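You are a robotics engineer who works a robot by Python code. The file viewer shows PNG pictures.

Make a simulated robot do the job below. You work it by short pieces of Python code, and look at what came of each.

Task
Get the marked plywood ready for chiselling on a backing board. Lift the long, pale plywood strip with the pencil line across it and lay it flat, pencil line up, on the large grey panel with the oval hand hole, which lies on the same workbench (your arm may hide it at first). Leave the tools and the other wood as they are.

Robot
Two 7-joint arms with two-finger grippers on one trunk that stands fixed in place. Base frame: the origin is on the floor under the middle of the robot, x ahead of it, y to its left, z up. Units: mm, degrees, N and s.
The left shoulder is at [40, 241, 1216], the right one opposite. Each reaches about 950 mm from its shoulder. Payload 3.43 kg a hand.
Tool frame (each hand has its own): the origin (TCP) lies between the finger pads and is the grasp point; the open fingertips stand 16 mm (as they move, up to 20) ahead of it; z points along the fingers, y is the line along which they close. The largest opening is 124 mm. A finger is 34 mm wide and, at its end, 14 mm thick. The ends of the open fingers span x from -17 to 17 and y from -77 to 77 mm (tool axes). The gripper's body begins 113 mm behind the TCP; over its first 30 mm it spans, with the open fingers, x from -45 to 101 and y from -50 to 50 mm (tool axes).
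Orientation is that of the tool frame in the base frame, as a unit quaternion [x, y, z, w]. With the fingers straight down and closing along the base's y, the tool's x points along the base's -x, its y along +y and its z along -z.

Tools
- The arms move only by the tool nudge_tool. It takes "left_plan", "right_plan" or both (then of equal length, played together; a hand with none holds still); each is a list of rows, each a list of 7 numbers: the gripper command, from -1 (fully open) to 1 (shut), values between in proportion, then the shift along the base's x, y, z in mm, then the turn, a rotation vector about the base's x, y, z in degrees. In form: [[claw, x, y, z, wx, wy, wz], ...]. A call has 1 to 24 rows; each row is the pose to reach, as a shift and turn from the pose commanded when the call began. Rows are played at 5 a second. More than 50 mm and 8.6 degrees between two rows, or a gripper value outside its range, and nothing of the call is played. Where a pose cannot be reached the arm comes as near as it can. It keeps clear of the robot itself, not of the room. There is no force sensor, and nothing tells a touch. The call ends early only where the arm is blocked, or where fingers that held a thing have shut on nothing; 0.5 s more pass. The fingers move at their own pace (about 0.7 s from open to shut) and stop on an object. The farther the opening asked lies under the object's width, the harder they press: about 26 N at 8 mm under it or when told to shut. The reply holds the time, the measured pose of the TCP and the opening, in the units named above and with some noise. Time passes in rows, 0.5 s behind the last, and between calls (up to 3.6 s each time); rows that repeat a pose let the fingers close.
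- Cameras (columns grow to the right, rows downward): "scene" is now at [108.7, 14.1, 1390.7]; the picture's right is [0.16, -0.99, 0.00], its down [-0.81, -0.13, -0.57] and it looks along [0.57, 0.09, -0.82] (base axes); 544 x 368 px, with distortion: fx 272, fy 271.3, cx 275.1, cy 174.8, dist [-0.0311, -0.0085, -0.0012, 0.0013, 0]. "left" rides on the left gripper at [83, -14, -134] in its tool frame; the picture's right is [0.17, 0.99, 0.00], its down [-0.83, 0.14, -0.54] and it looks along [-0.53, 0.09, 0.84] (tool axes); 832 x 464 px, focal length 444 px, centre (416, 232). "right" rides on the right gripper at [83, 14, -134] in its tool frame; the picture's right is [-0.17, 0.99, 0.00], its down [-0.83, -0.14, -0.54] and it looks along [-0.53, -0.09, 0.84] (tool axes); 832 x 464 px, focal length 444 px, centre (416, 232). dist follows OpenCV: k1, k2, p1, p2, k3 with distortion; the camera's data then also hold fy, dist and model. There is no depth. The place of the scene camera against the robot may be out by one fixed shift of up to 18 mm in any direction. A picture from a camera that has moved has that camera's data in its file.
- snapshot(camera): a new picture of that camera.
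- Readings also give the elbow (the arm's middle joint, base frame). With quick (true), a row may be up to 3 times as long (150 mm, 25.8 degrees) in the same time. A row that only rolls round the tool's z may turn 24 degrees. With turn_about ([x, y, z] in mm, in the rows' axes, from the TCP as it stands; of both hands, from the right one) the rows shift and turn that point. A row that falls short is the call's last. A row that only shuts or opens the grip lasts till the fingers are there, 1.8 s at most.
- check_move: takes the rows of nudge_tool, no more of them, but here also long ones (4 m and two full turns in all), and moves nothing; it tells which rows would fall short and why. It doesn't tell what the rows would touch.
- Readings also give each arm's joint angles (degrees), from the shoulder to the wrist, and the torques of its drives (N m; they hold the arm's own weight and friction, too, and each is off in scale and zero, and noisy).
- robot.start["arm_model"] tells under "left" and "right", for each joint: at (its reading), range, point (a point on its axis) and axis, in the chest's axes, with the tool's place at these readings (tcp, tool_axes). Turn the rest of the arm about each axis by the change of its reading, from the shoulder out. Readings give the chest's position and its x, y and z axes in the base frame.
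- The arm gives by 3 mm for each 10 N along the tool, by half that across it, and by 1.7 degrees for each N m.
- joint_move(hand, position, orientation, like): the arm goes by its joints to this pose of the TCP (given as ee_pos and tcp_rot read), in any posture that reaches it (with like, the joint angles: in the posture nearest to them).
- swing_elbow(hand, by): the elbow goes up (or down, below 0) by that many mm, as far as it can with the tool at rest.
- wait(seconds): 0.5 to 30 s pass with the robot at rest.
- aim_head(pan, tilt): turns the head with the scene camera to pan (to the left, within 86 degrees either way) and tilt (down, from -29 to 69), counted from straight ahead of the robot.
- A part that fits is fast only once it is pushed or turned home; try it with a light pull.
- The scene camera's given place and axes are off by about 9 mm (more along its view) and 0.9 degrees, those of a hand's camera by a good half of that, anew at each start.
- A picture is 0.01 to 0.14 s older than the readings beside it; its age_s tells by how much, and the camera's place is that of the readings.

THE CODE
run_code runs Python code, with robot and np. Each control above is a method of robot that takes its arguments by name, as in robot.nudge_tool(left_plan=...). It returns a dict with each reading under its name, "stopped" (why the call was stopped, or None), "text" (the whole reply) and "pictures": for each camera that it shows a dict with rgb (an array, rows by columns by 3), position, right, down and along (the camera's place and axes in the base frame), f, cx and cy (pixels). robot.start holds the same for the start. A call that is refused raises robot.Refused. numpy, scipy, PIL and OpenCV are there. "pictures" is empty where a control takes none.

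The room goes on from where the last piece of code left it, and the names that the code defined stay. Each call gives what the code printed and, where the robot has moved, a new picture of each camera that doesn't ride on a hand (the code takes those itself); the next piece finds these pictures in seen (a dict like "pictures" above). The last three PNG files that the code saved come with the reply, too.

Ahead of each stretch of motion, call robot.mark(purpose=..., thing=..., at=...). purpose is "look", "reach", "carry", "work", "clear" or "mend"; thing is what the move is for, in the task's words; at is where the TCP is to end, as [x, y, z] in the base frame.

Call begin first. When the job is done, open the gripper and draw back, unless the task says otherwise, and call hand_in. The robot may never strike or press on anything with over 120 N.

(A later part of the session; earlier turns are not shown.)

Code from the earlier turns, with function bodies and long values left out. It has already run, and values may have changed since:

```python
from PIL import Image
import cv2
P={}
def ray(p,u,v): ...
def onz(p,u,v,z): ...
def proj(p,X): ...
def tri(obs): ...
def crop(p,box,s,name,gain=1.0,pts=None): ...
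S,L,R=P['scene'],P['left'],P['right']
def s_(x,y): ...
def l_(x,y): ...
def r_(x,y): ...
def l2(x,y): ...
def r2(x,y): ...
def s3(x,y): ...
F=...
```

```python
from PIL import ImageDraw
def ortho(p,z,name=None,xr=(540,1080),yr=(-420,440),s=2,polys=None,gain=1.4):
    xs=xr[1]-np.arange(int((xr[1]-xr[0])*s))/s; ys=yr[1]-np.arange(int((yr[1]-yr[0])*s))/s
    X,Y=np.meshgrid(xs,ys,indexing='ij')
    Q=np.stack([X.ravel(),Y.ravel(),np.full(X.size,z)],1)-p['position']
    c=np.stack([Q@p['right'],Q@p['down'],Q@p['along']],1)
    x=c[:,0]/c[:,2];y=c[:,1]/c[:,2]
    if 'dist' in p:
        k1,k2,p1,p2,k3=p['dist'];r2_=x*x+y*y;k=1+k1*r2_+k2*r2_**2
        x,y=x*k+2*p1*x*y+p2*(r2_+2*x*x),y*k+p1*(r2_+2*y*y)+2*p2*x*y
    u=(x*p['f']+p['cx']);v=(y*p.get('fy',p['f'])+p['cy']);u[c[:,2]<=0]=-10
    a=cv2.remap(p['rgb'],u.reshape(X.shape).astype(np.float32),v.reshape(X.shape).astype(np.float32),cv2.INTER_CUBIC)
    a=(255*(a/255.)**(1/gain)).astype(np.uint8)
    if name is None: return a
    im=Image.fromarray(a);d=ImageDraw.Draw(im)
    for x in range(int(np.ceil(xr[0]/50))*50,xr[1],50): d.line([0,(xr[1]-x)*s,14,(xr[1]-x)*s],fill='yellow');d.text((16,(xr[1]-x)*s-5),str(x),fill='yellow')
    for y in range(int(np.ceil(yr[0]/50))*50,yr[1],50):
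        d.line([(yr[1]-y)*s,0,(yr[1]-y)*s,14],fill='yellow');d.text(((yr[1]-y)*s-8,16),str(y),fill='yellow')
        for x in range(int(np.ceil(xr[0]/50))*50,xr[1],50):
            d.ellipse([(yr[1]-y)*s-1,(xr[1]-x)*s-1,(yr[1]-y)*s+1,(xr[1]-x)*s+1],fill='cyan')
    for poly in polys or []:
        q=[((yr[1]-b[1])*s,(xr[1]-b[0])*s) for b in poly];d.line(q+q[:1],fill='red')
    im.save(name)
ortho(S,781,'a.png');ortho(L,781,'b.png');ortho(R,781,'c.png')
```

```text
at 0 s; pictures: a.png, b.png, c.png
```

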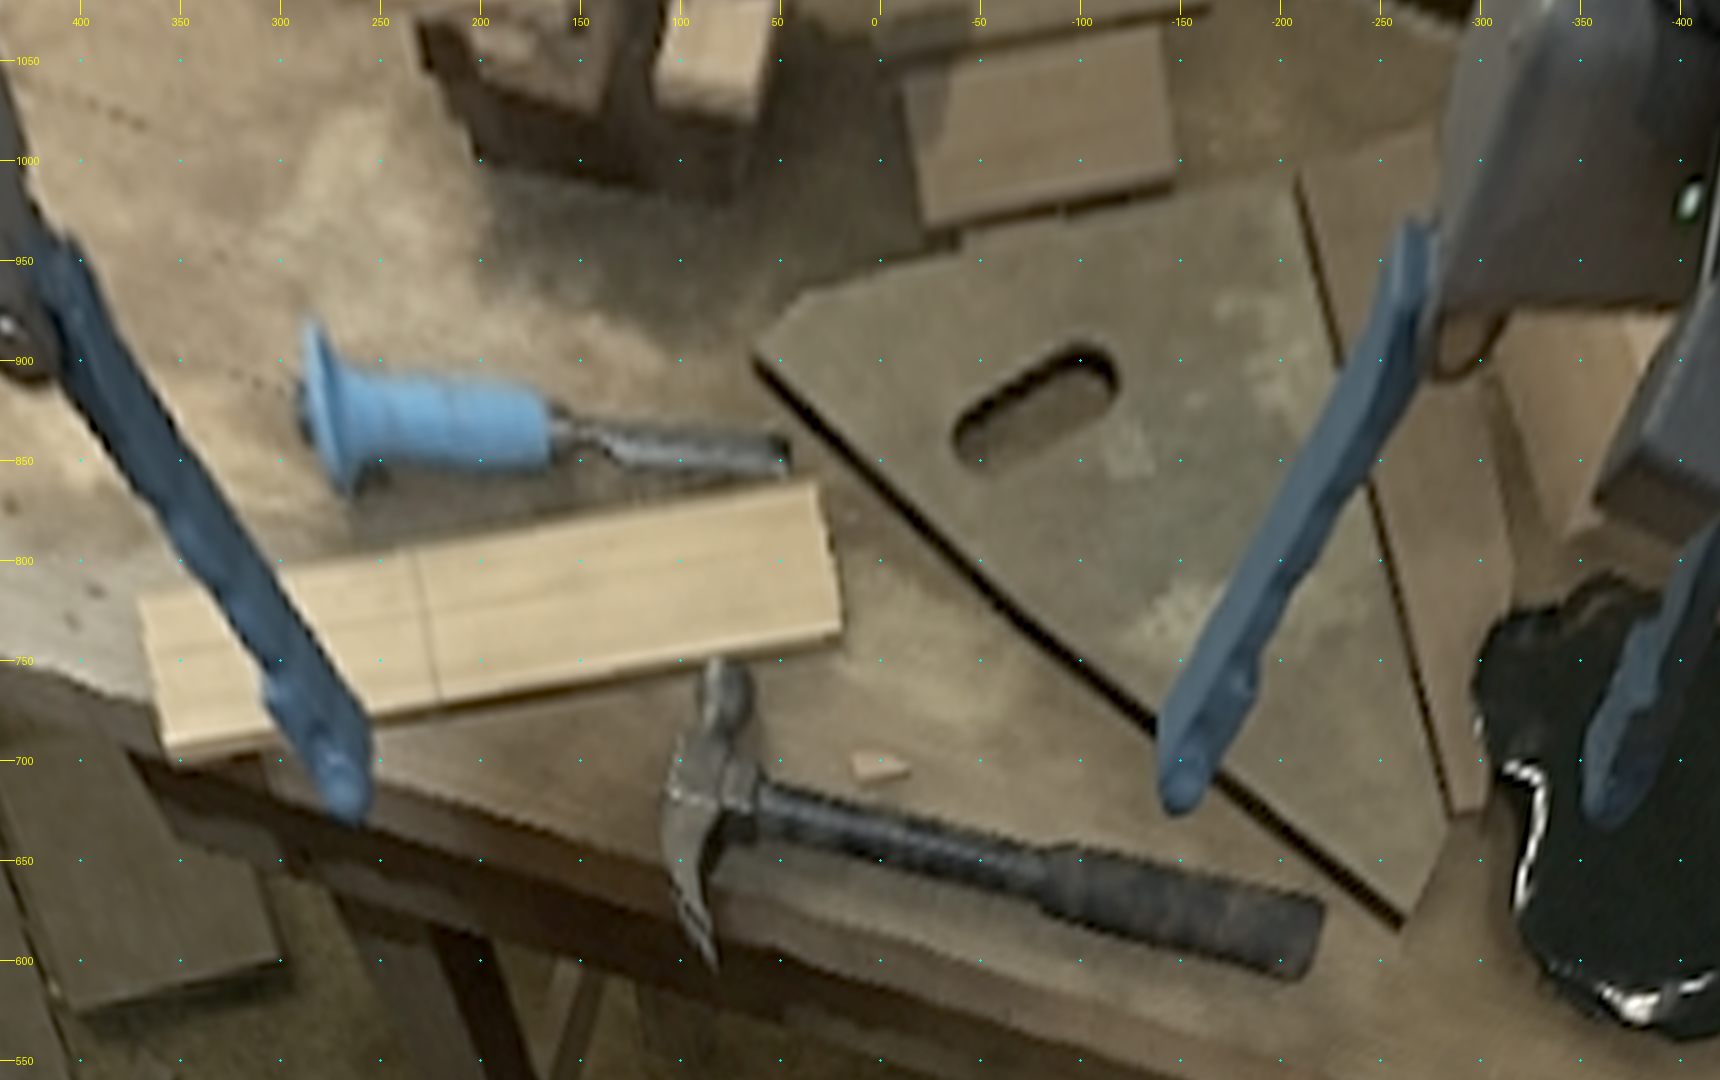

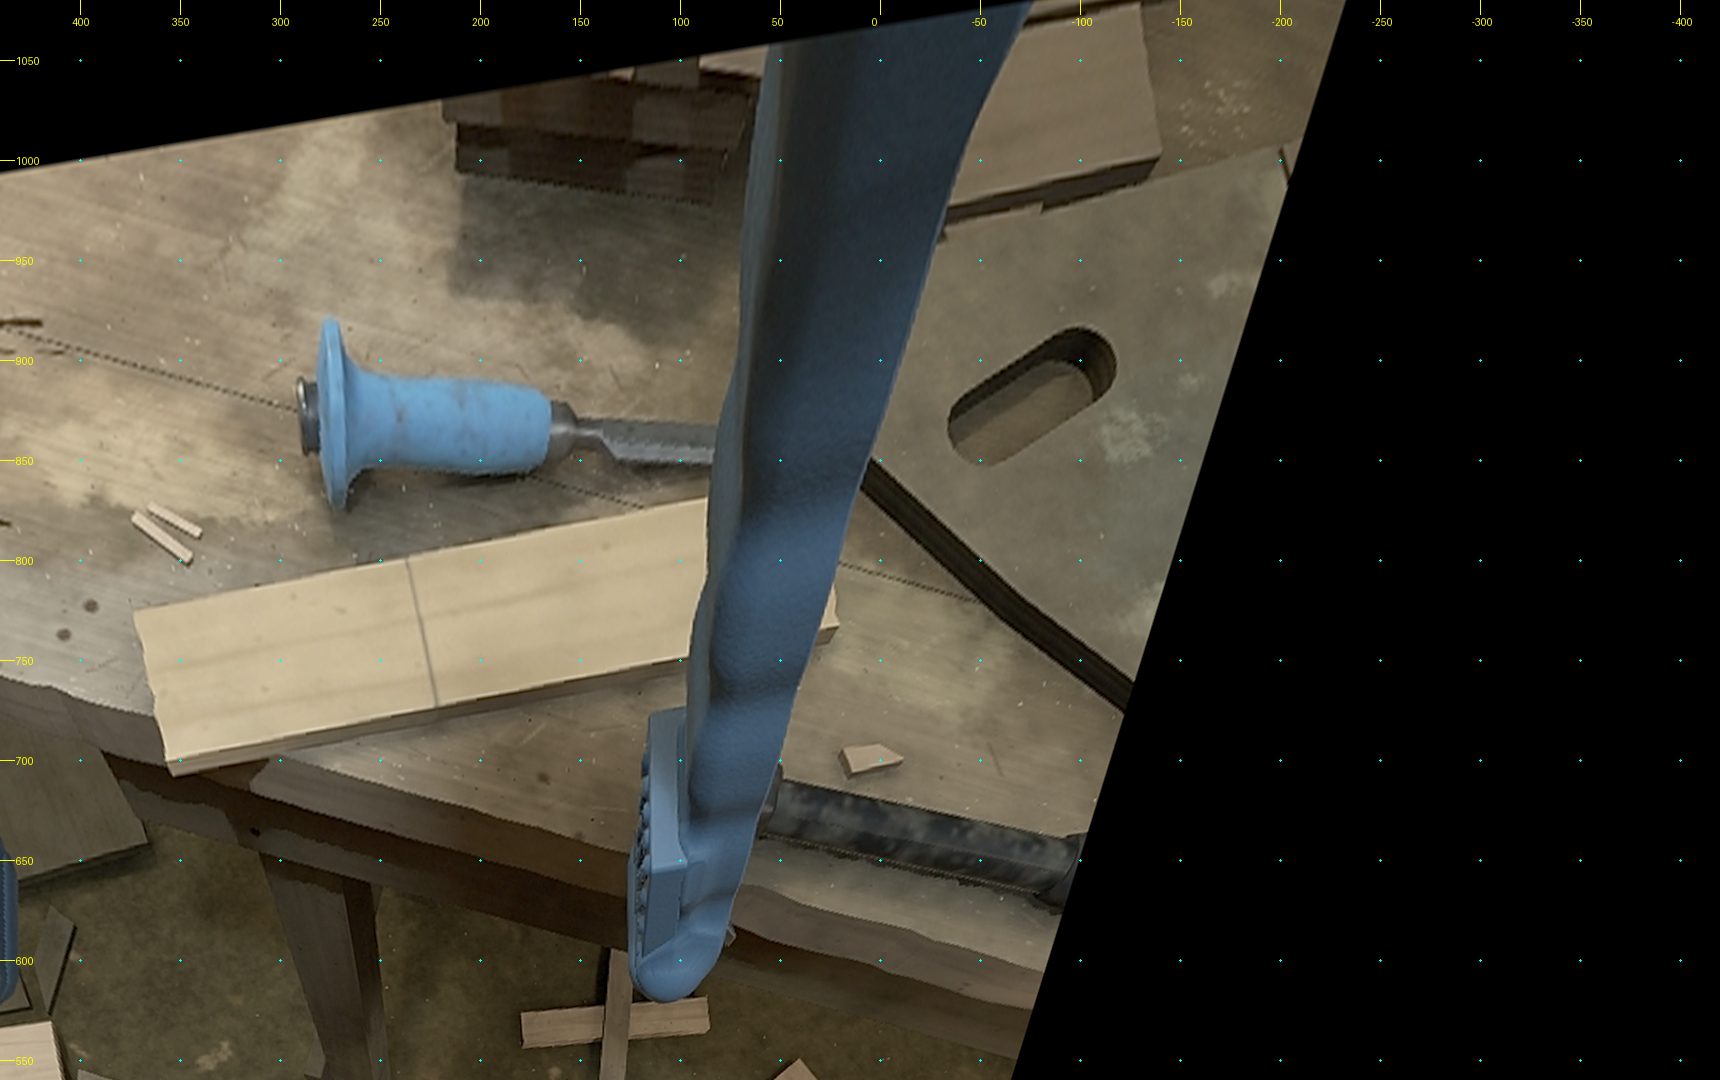

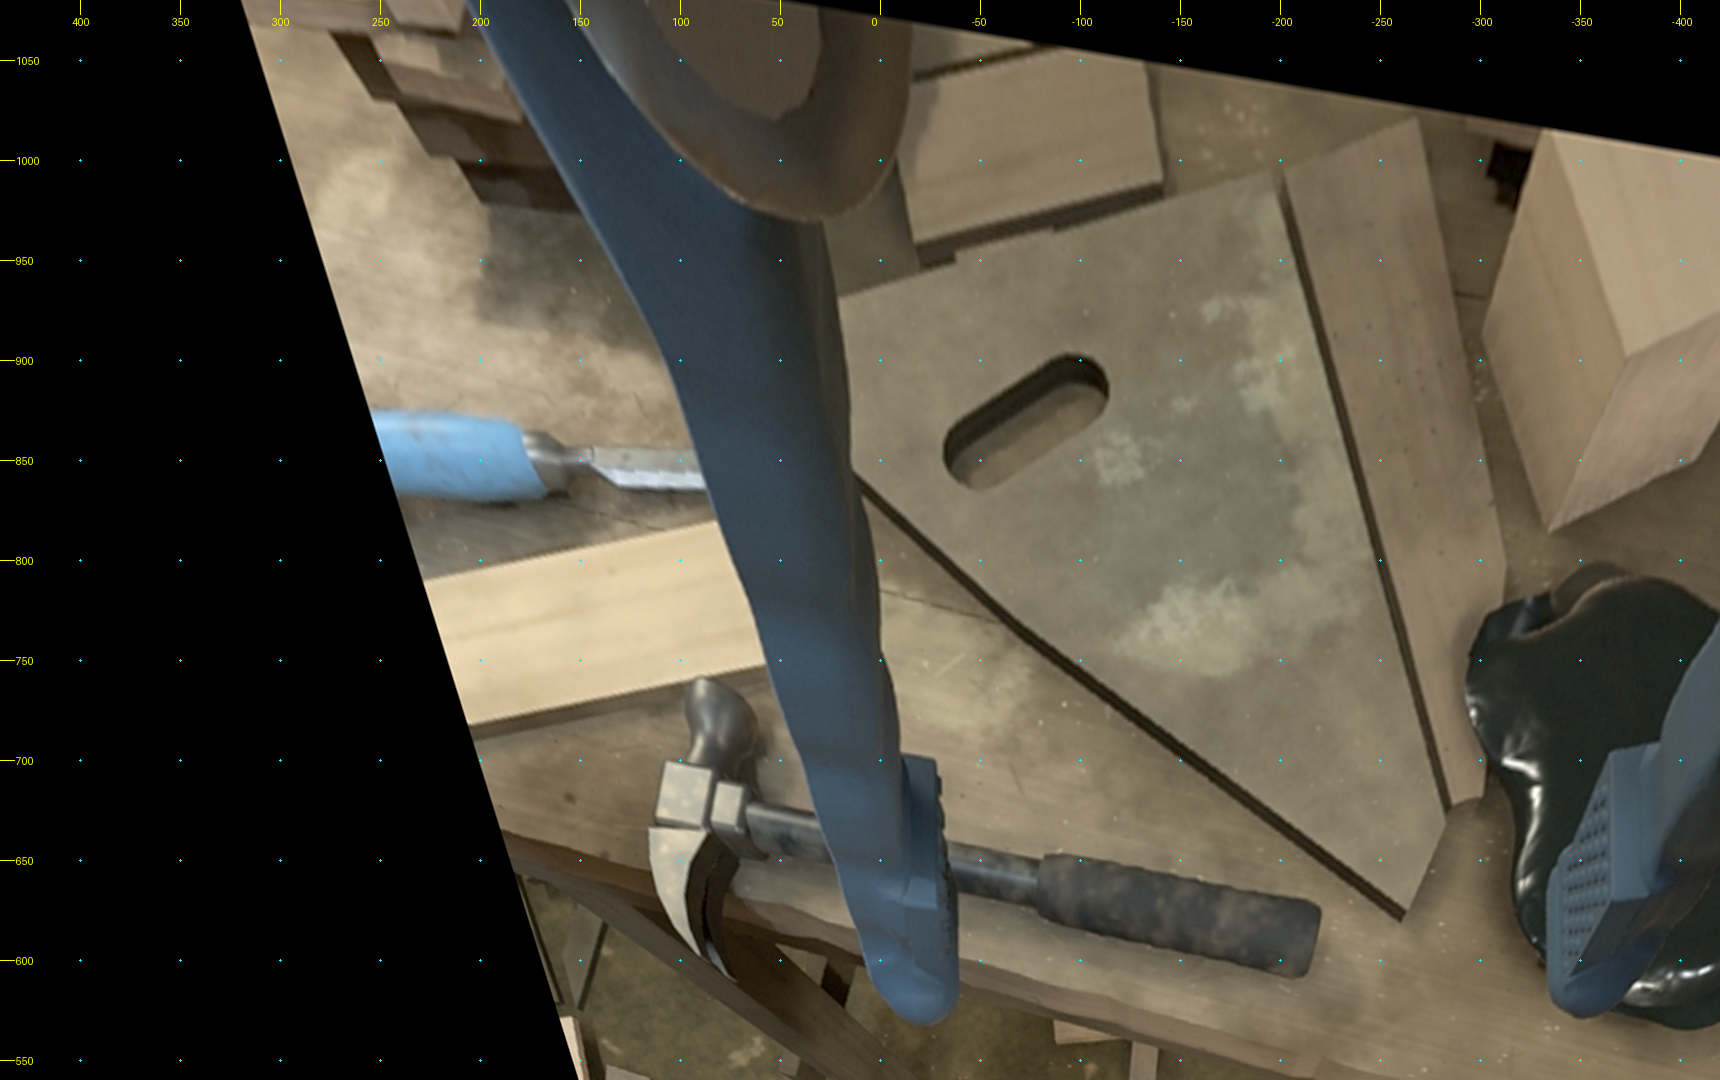

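```python
crop(L,(180,140,290,300),8,'a.png',1.7)
crop(L,(560,195,690,355),8,'b.png',2.0)
crop(R,(170,180,300,340),8,'c.png',2.0)
from scipy.spatial.transform import Rotation as Rot
print(robot.check_move(left_plan=[[-1,274,-47,-205,0,0,-79]])['text'])
print(robot.check_move(left_plan=[[-1,274,-47,-205,0,0,101]])['text'])
```

```text
left hand would fall short: row 1 (row 1: the arm is stretched; short by 57.0 mm and 13.0 degrees; no clear posture reaches the last pose from here; it does with the tool turned by [6.0, -29.0, 0.0] degrees about the base axes)
left hand would fall short: row 1 (row 1: the arm is stretched; short by 57.0 mm and 16.0 degrees; no clear posture reaches the last pose from here; it does with the tool turned by [6.0, -29.0, 0.0] degrees about the base axes)
at 0 s; pictures: scene, a.png, b.png, c.png
```

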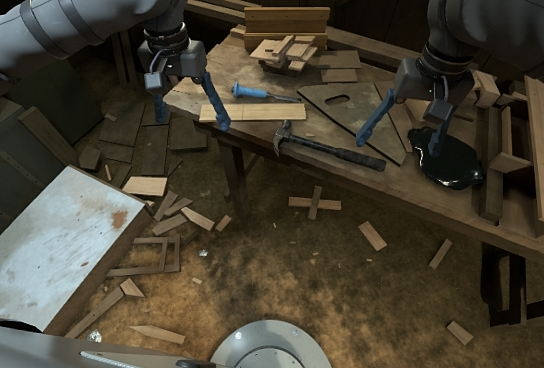

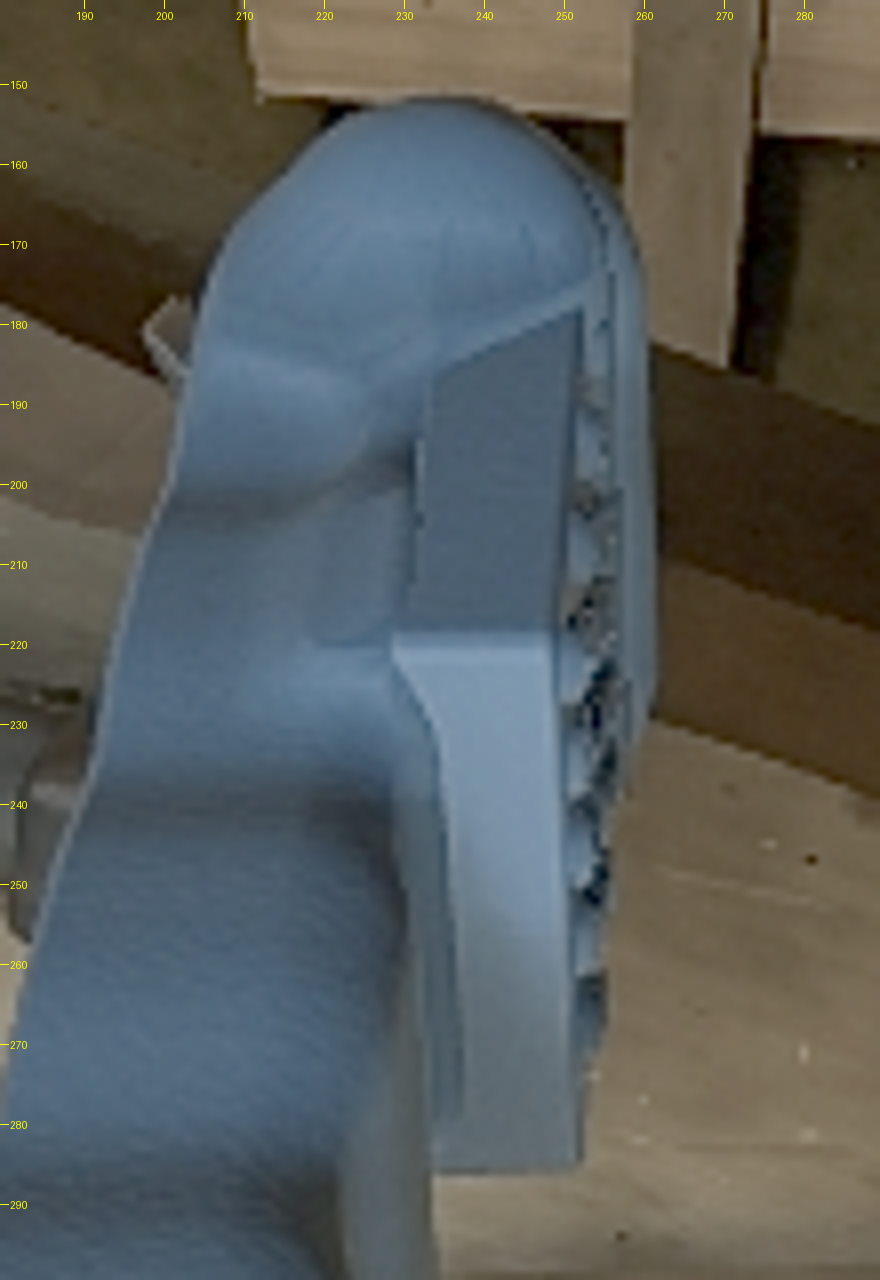

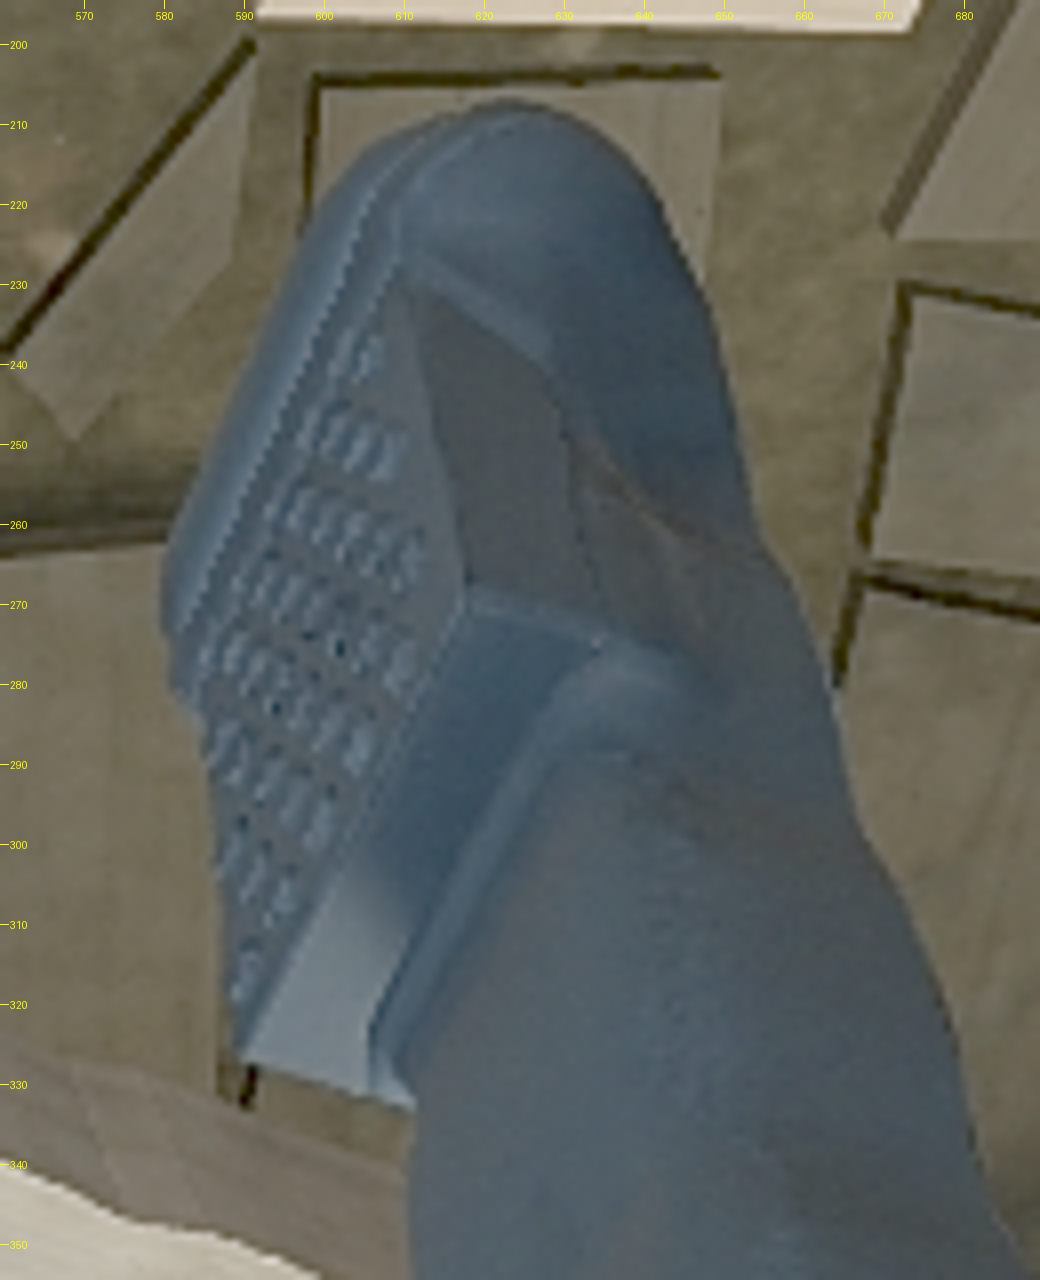

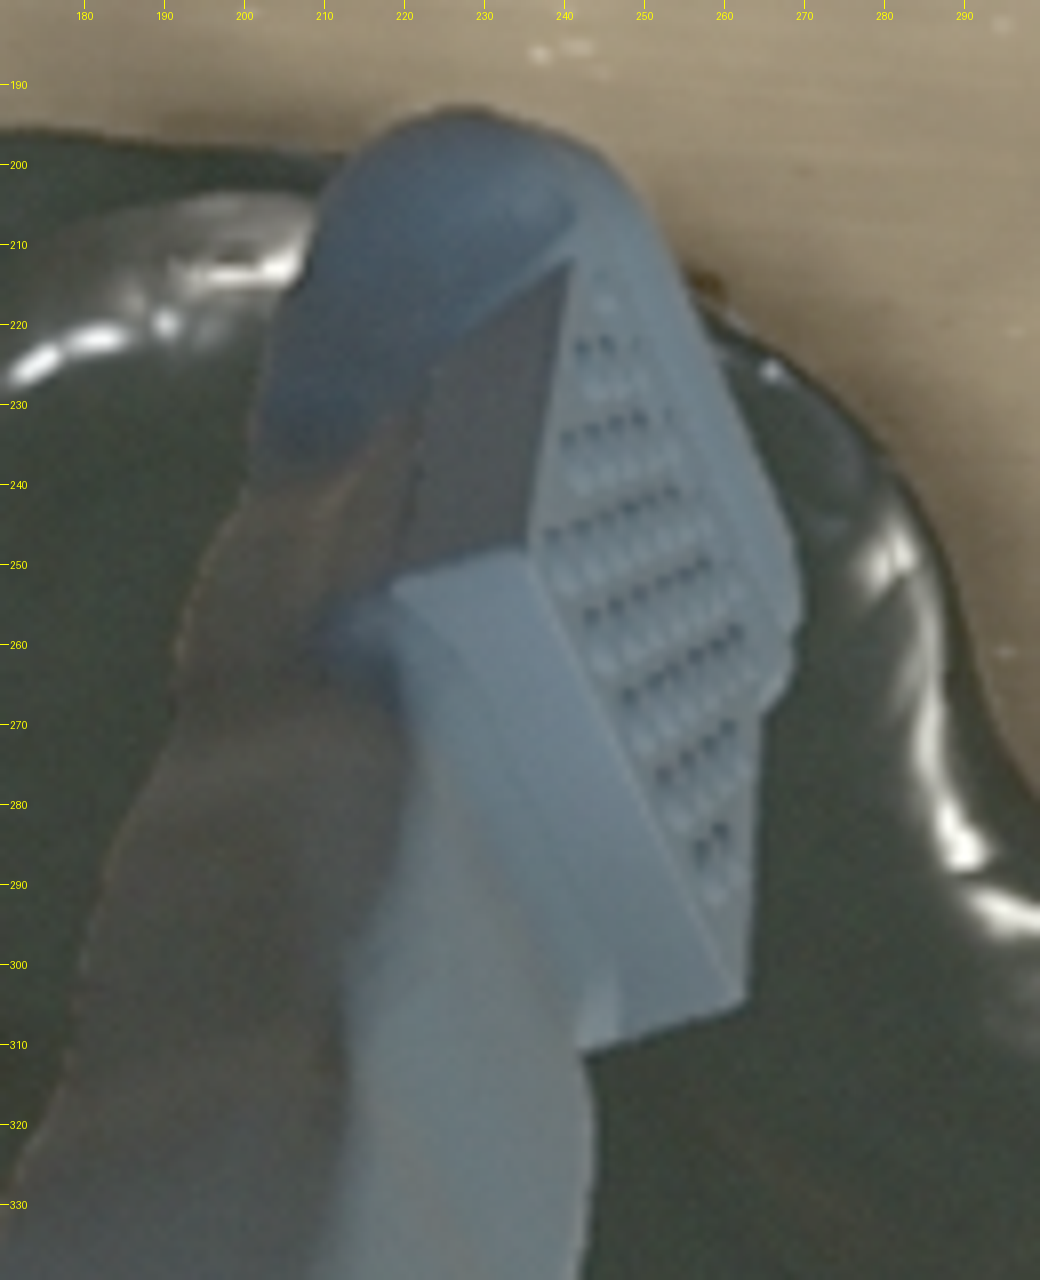

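```python
crop(R,(555,120,665,280),8,'a.png',1.7)
st=robot.start
def tool_cam(p,pos,quat):
    Rm=Rot.from_quat(quat).as_matrix()
    q=dict(p);q['position']=Rm.T@(p['position']-np.array(pos))
    for k in('right','down','along'):q[k]=Rm.T@p[k]
    return q
def mirror(p):
    q=dict(p)
    for k in('position','right','down','along'):q[k]=p[k]*np.array([1,-1,1])
    return q
Lt=tool_cam(L,st['left_ee_pos'],st['left_tcp_rot']);Rt=tool_cam(R,st['right_ee_pos'],st['right_tcp_rot'])
print({k:v for k,v in Lt.items() if k!='rgb'});print({k:v for k,v in Rt.items() if k!='rgb'})
fa=lambda x,y:(180+x/8-.5,140+y/8-.5); fb=lambda x,y:(560+x/8-.5,195+y/8-.5); fc=lambda x,y:(170+x/8-.5,180+y/8-.5)
FL={'tip+x':(fa(580,310),fb(405,280)),'base+x':(fa(556,636),fb(467,590)),'base-x':(fa(580,1168),fb(240,1058)),'back+x':(fa(392,640),fb(605,628))}
for k,(a,b) in FL.items(): print(k,tri([(mirror(Lt),*a),(Lt,*b)]))
crop(S,(130,30,250,140),10,'b.png',1.7)
crop(S,(345,50,485,165),10,'c.png',1.7)
```

```text
{'position': array([  83.62590135,  -13.0013482 , -134.27409865]), 'right': array([ 0.16542807,  0.98612826, -0.00327193]), 'down': array([-0.83017786,  0.13755964, -0.54027786]), 'along': array([-0.53238362,  0.09211843,  0.84141638]), 'f': 443.5, 'cx': 416.0, 'cy': 232.0, 'age_s': 0.031}
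{'position': array([  82.4,   15. , -135. ]), 'right': array([-1.645e-01,  9.864e-01, -5.000e-04]), 'down': array([-0.8303, -0.1388, -0.5397]), 'along': array([-0.5325, -0.0884,  0.8418]), 'f': 443.5, 'cx': 416.0, 'cy': 232.0, 'age_s': 0.047}
tip+x (array([ 37.1,  40.4, -48.3]), [0.1, 0.1])
base+x (array([ 36.5,  36.5, -63.1]), [0.1, 0.1])
base-x (array([ 21.2,  36. , -64.3]), [0.1, 0.1])
back+x (array([ 36.3,  40. , -63.7]), [0.2, 0.2])
at 0 s; pictures: a.png, b.png, c.png
```

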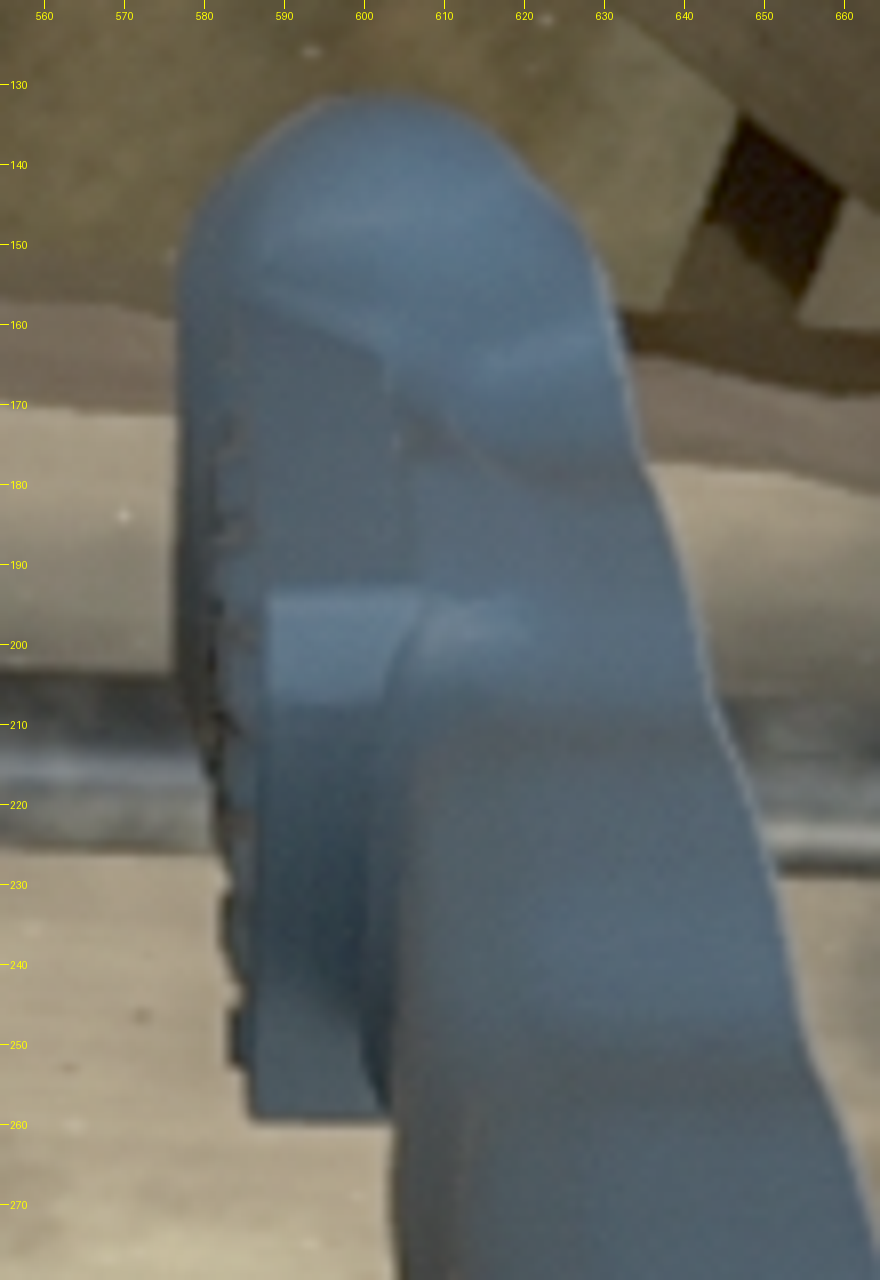

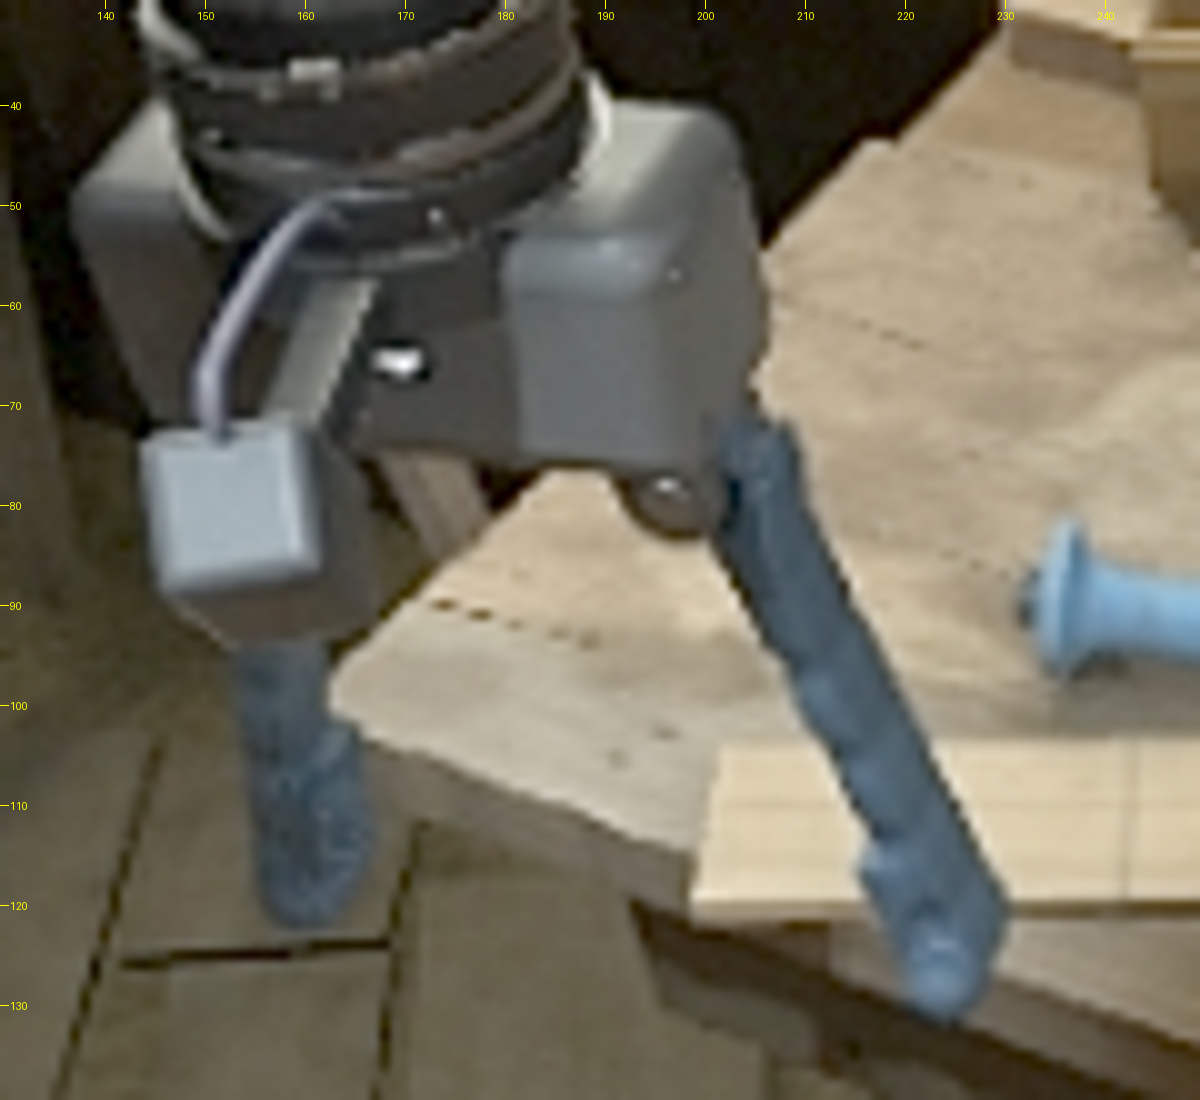

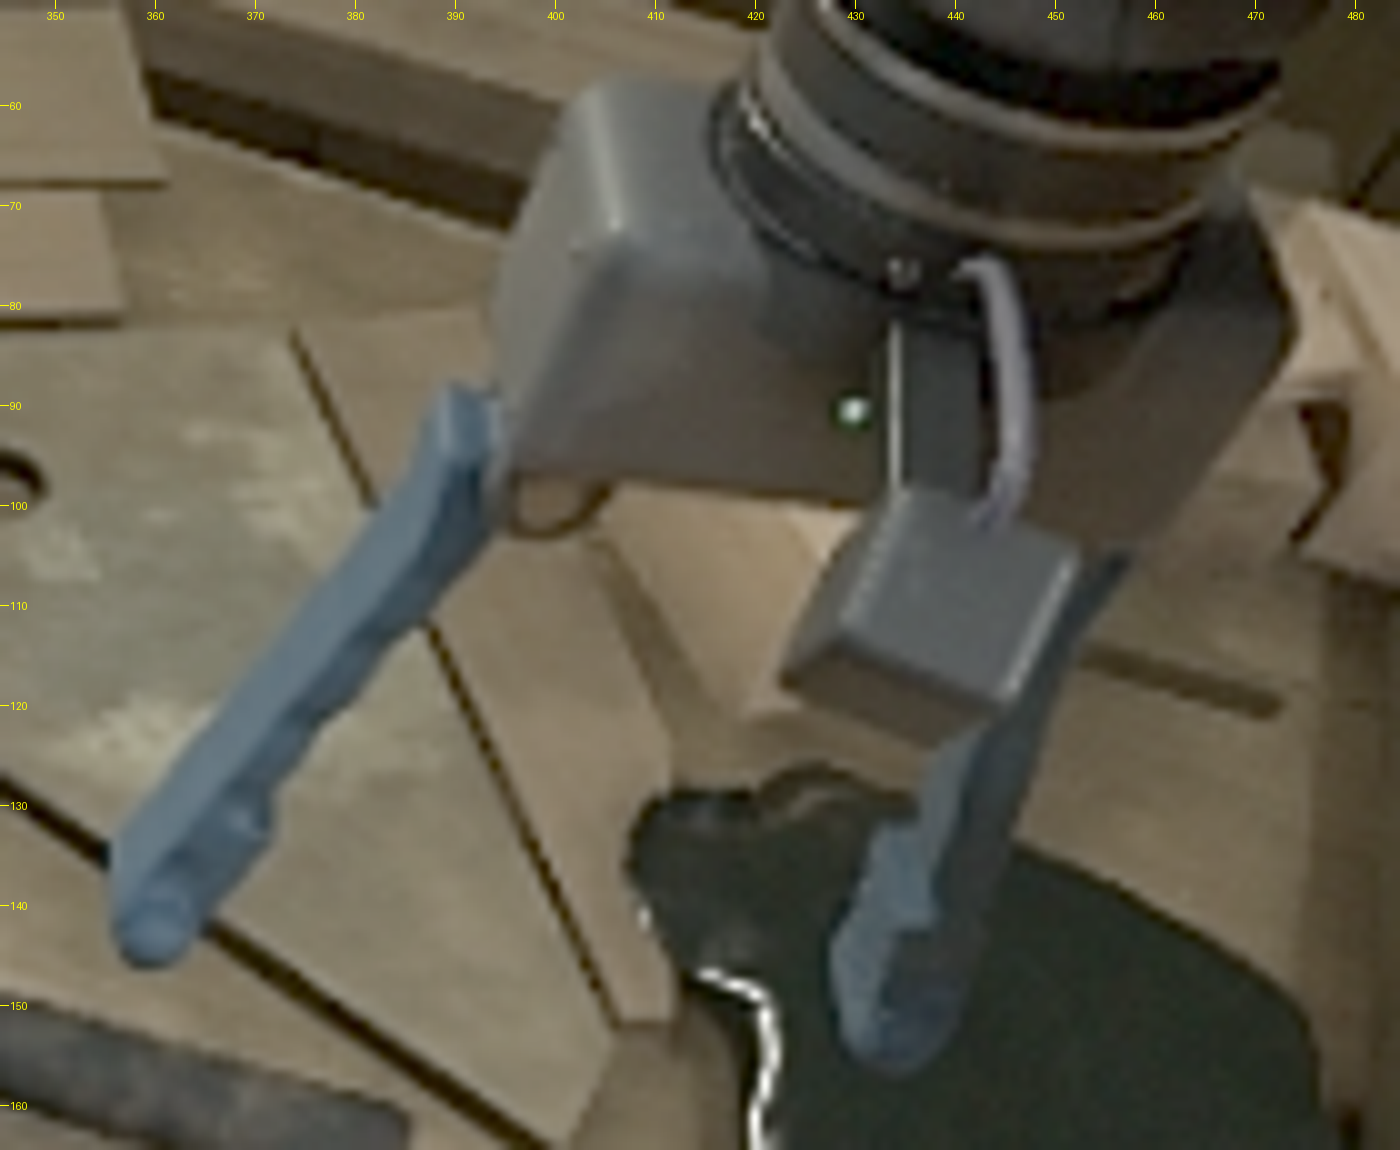

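```python
fd=lambda x,y:(555+x/8-.5,120+y/8-.5)
FR={'tip+x':(fd(246,305),fc(573,258)),'base+x':(fd(268,594),fc(527,545)),'base-x':(fd(250,1122),fc(747,997)),'back+x':(fd(424,588),fc(392,582))}
for k,(a,b) in FR.items(): print(k,tri([(Rt,*a),(mirror(Rt),*b)]))
# average readings and pictures while standing
def avgshot(c,n=6):
    ps=[];rs=[]
    for i in range(n):
        r=robot.snapshot(camera=c);ps.append(r['pictures'][c]);rs.append(r)
    q=dict(ps[-1]);q['rgb']=np.mean([p['rgb'] for p in ps],0).round().astype(np.uint8)
    for k in('position','right','down','along'):q[k]=np.mean([p[k] for p in ps],0)
    return q,rs,ps
q,rs,ps=avgshot('left',4)
print(rs[0].keys());print([p['position'] for p in ps]);print(rs[0]['text'])
print(np.abs(ps[0]['rgb'].astype(int)-ps[1]['rgb']).mean())
```

```text
tip+x (array([11.5, 63.1,  8.9]), [0.4, 0.4])
base+x (array([ 12.3,  55.6, -17.4]), [0.5, 0.5])
base-x (array([-14.4,  56.8, -14.9]), [0.4, 0.4])
back+x (array([ 12.3,  60.9, -18.6]), [0.6, 0.6])
dict_keys(['stopped', 'text', 'taken', 'pictures'])
[array([ 412.7,  230. , 1128.2]), array([ 412.7,  230. , 1128.2]), array([ 412.7,  230. , 1128.2]), array([ 412.7,  230. , 1128.2])]
taken
4.851586676613616
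at 0 s; pictures: none, as the robot has not moved
```

```python
S,_,_=avgshot('scene',8);L,_,_=avgshot('left',8);R,_,_=avgshot('right',8)
def hp(a,s1=1.5,s2=10):
    g=np.log(cv2.cvtColor(a,cv2.COLOR_RGB2GRAY).astype(np.float32)+8)
    return cv2.GaussianBlur(g,(0,0),s1)-cv2.GaussianBlur(g,(0,0),s2)
def match(pa,pb,X,half,search,s,s1=1.5):
    x,y,z=X;w=half+search
    A=hp(ortho(pa,z,None,(x-w,x+w),(y-w,y+w),s),s1);B=hp(ortho(pb,z,None,(x-w,x+w),(y-w,y+w),s),s1)
    m=int(round(search*s));T=A[m:-m,m:-m]
    c=cv2.matchTemplate(B,T,cv2.TM_CCOEFF_NORMED);i,j=np.unravel_index(c.argmax(),c.shape)
    if i in(0,c.shape[0]-1) or j in(0,c.shape[1]-1): return None,0,None
    di=.5*(c[i-1,j]-c[i+1,j])/(c[i-1,j]-2*c[i,j]+c[i+1,j]);dj=.5*(c[i,j-1]-c[i,j+1])/(c[i,j-1]-2*c[i,j]+c[i,j+1])
    d=np.array([-(i+di-m)/s,-(j+dj-m)/s,0])
    return proj(pb,np.array(X)+d)[0],float(c[i,j]),d
for n,p in zip('abc',(S,L,R)): ortho(p,5,n+'.png',(300,1700),(-1200,1400),0.6)
```

```text
at 0 s; pictures: a.png, b.png, c.png
```

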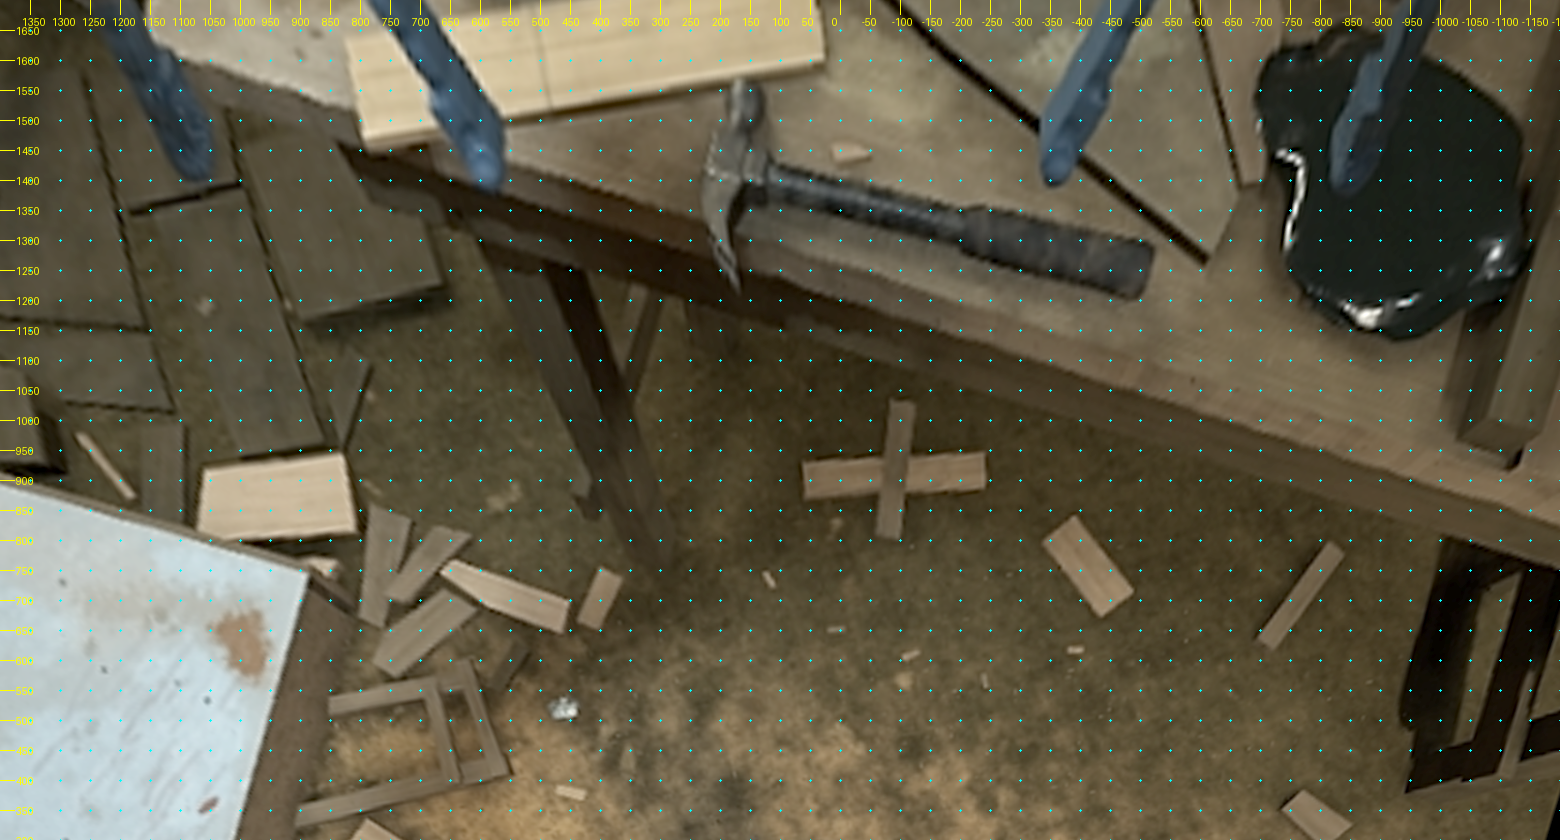

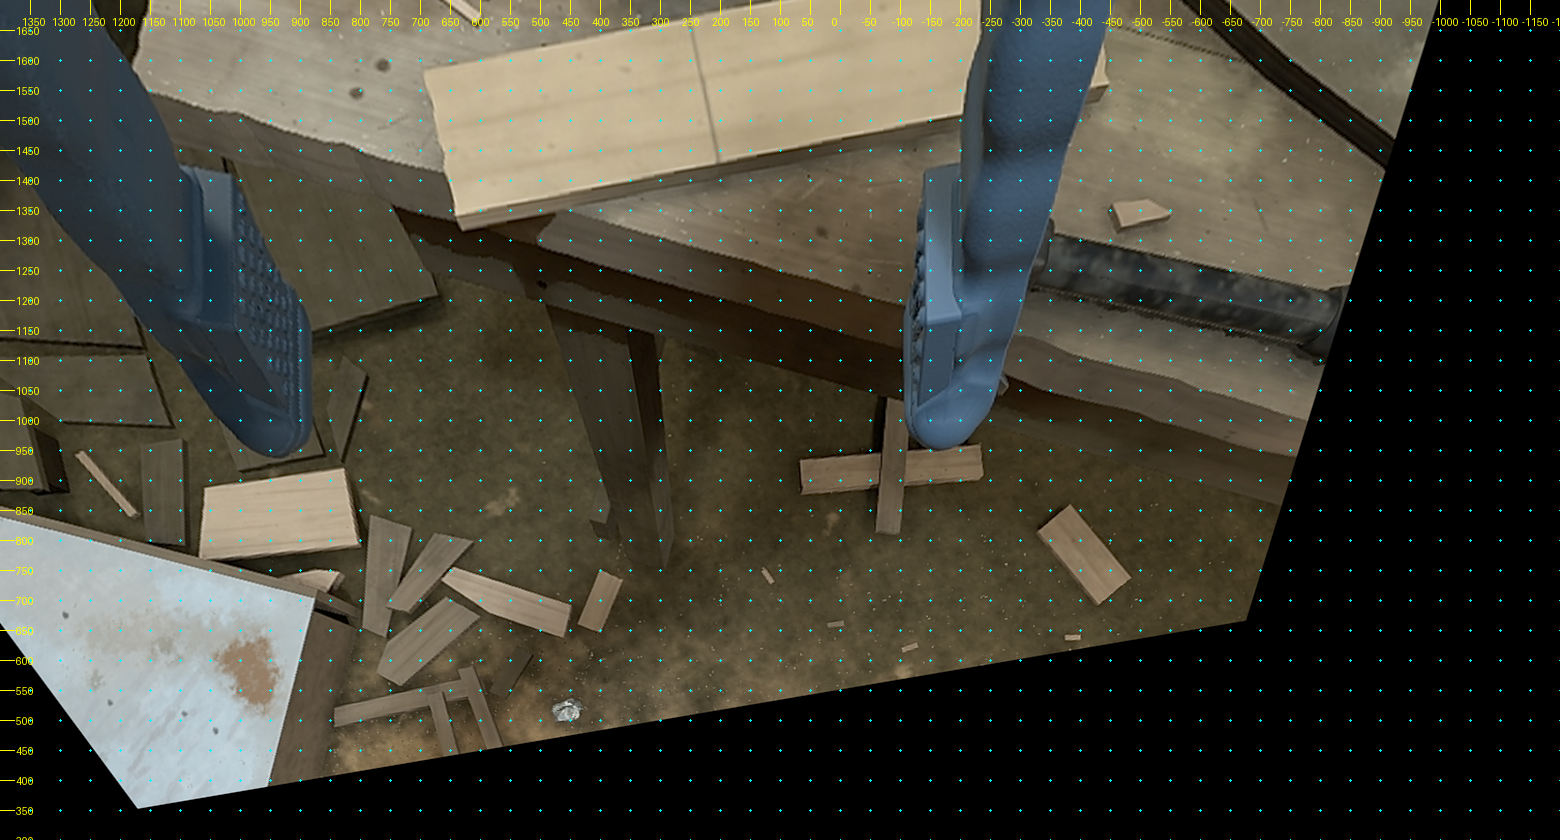

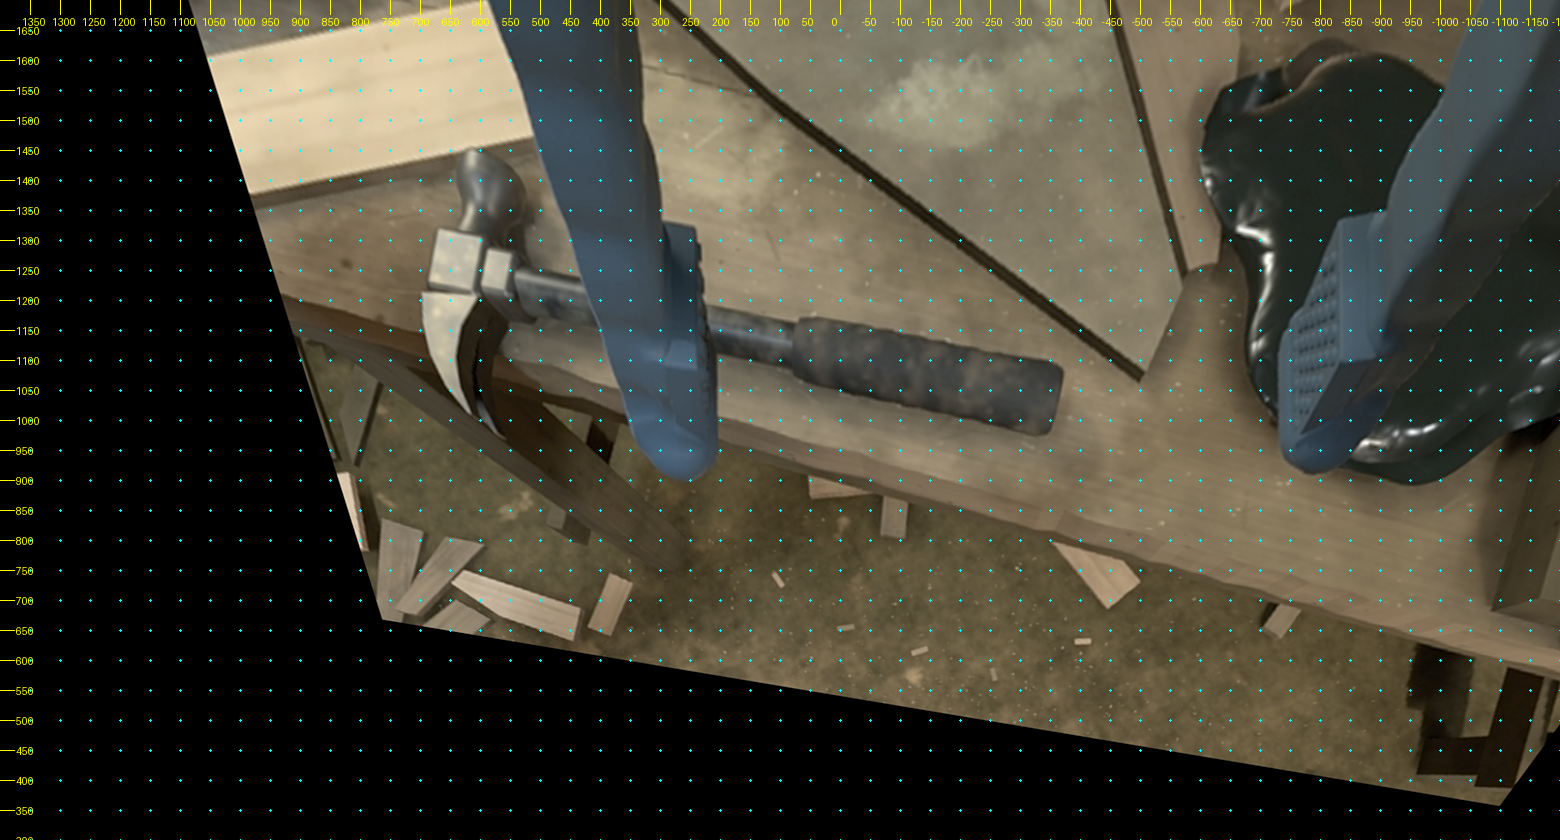

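```python
from scipy.optimize import least_squares
# views: name -> (camera key, picture)
V={'S0':('S',S),'L0':('L',L),'R0':('R',R)}
tracks=[]  # dict(X, plane, obs[(view,u,v,sigma)])
def addtrack(X,plane,ref,others,half,search,s,thr=.6,s1=1.5,sig=.4,cams=None):
    get=(lambda n:V[n][1]) if cams is None else cams
    obs=[(ref,*proj(get(ref),np.array(X,float))[0],sig)];msg=[]
    for o in others:
        uv,c,d=match(get(ref),get(o),X,half,search,s,s1)
        msg.append((o,round(c,2),None if d is None else d[:2].round(1).tolist()))
        if c>thr: obs.append((o,*uv,sig))
    print(X,msg)
    if len(obs)>1: tracks.append(dict(X=np.array(X,float),plane=plane,obs=obs))
for X in[(735,120),(650,8),(610,-118),(617,-392),(868,562),(828,8)]: addtrack((*X,5),'chip','S0',['L0','R0'],30,45,.6,s1=2)
for X in[(700,400),(720,560)]: addtrack((*X,5),'free','S0',['L0','R0'],60,45,.6)
for X in[(560,-110),(566,-242),(560,-400)]: addtrack((*X,5),'chip','S0',['R0'],40,45,.6,s1=2)
for X in[(925,1225),(520,460),(755,-410),(900,30),(915,-210)]: addtrack((*X,5),'free','S0',['L0'],70,45,.6)
for X in[(857,-124),(925,-178)]: addtrack((*X,781),'panel','S0',['L0','R0'],19,16,2,s1=3)
for X in[(770,-150),(790,-215),(890,-190),(825,-215)]: addtrack((*X,781),'panel','S0',['R0'],20,16,2,s1=3)
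for X in[(697,2)]: addtrack((*X,781),'free','S0',['L0'],16,16,2,s1=2)
for X in[(742,-50),(778,402),(820,360),(880,330),(930,190)]: addtrack((*X,771),'bench','S0',['L0']+(['R0'] if X[1]<200 else []),22,18,2,s1=3)
for X in[(699,168),(728,-78),(790,-25)]: addtrack((*X,771),'bench','L0',['R0'],13,18,2,s1=2)
```

```text
(735, 120, 5) [('L0', 0.97, [6.2, 3.2]), ('R0', 0.98, [-0.4, -14.5])]
(650, 8, 5) [('L0', 0.93, [8.4, 0.8]), ('R0', 0.96, [2.7, -16.4])]
(610, -118, 5) [('L0', 0.78, [15.0, 1.1]), ('R0', 0.97, [7.2, -15.3])]
(617, -392, 5) [('L0', 0.43, [14.8, -43.9]), ('R0', 0.97, [14.7, -12.6])]
(868, 562, 5) [('L0', 0.99, [-8.5, 3.0]), ('R0', 0.96, [-14.5, -18.8])]
(828, 8, 5) [('L0', 0.98, [8.6, 6.3]), ('R0', 0.99, [2.0, -11.7])]
(700, 400, 5) [('L0', 0.95, [-4.3, -1.4]), ('R0', 0.95, [-9.2, -18.7])]
(720, 560, 5) [('L0', 0.94, [-9.9, -3.4]), ('R0', 0.79, [-13.7, -17.7])]
(560, -110, 5) [('R0', 0.39, [12.7, -16.5])]
(566, -242, 5) [('R0', 0.96, [11.2, -15.0])]
(560, -400, 5) [('R0', 0.91, [16.8, -15.3])]
(925, 1225, 5) [('L0', 0.78, [-32.0, -2.8])]
(520, 460, 5) [('L0', 0.37, [-38.9, 40.4])]
(755, -410, 5) [('L0', 0.91, [18.4, 5.1])]
(900, 30, 5) [('L0', 0.89, [5.2, 3.7])]
(915, -210, 5) [('L0', 0.65, [10.9, 5.9])]
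(857, -124, 781) [('L0', 0.79, [8.2, 1.7]), ('R0', 0.89, [-3.3, 4.9])]
(925, -178, 781) [('L0', 0.27, [12.2, -11.9]), ('R0', 0.94, [-1.6, 6.5])]
(770, -150, 781) [('R0', 0.67, [-2.6, 3.1])]
(790, -215, 781) [('R0', 0.36, [6.9, 9.9])]
(890, -190, 781) [('R0', 0.95, [-1.1, 5.8])]
(825, -215, 781) [('R0', 0, None)]
(697, 2, 781) [('L0', 0.86, [4.3, 3.9])]
(742, -50, 771) [('L0', 0.83, [5.3, 0.4]), ('R0', 0.82, [-5.1, 0.4])]
(778, 402, 771) [('L0', 0.82, [-8.5, 1.7])]
(820, 360, 771) [('L0', 0, None)]
(880, 330, 771) [('L0', 0.24, [-7.8, -7.4])]
(930, 190, 771) [('L0', 0.6, [-0.5, 5.2]), ('R0', 0.63, [-15.0, 2.7])]
(699, 168, 771) [('R0', 0.99, [-10.4, -2.7])]
(728, -78, 771) [('R0', 0.97, [-10.0, 0.5])]
(790, -25, 771) [('R0', 0.95, [-11.1, 0.1])]
at 0 s; pictures: none, as the robot has not moved
```

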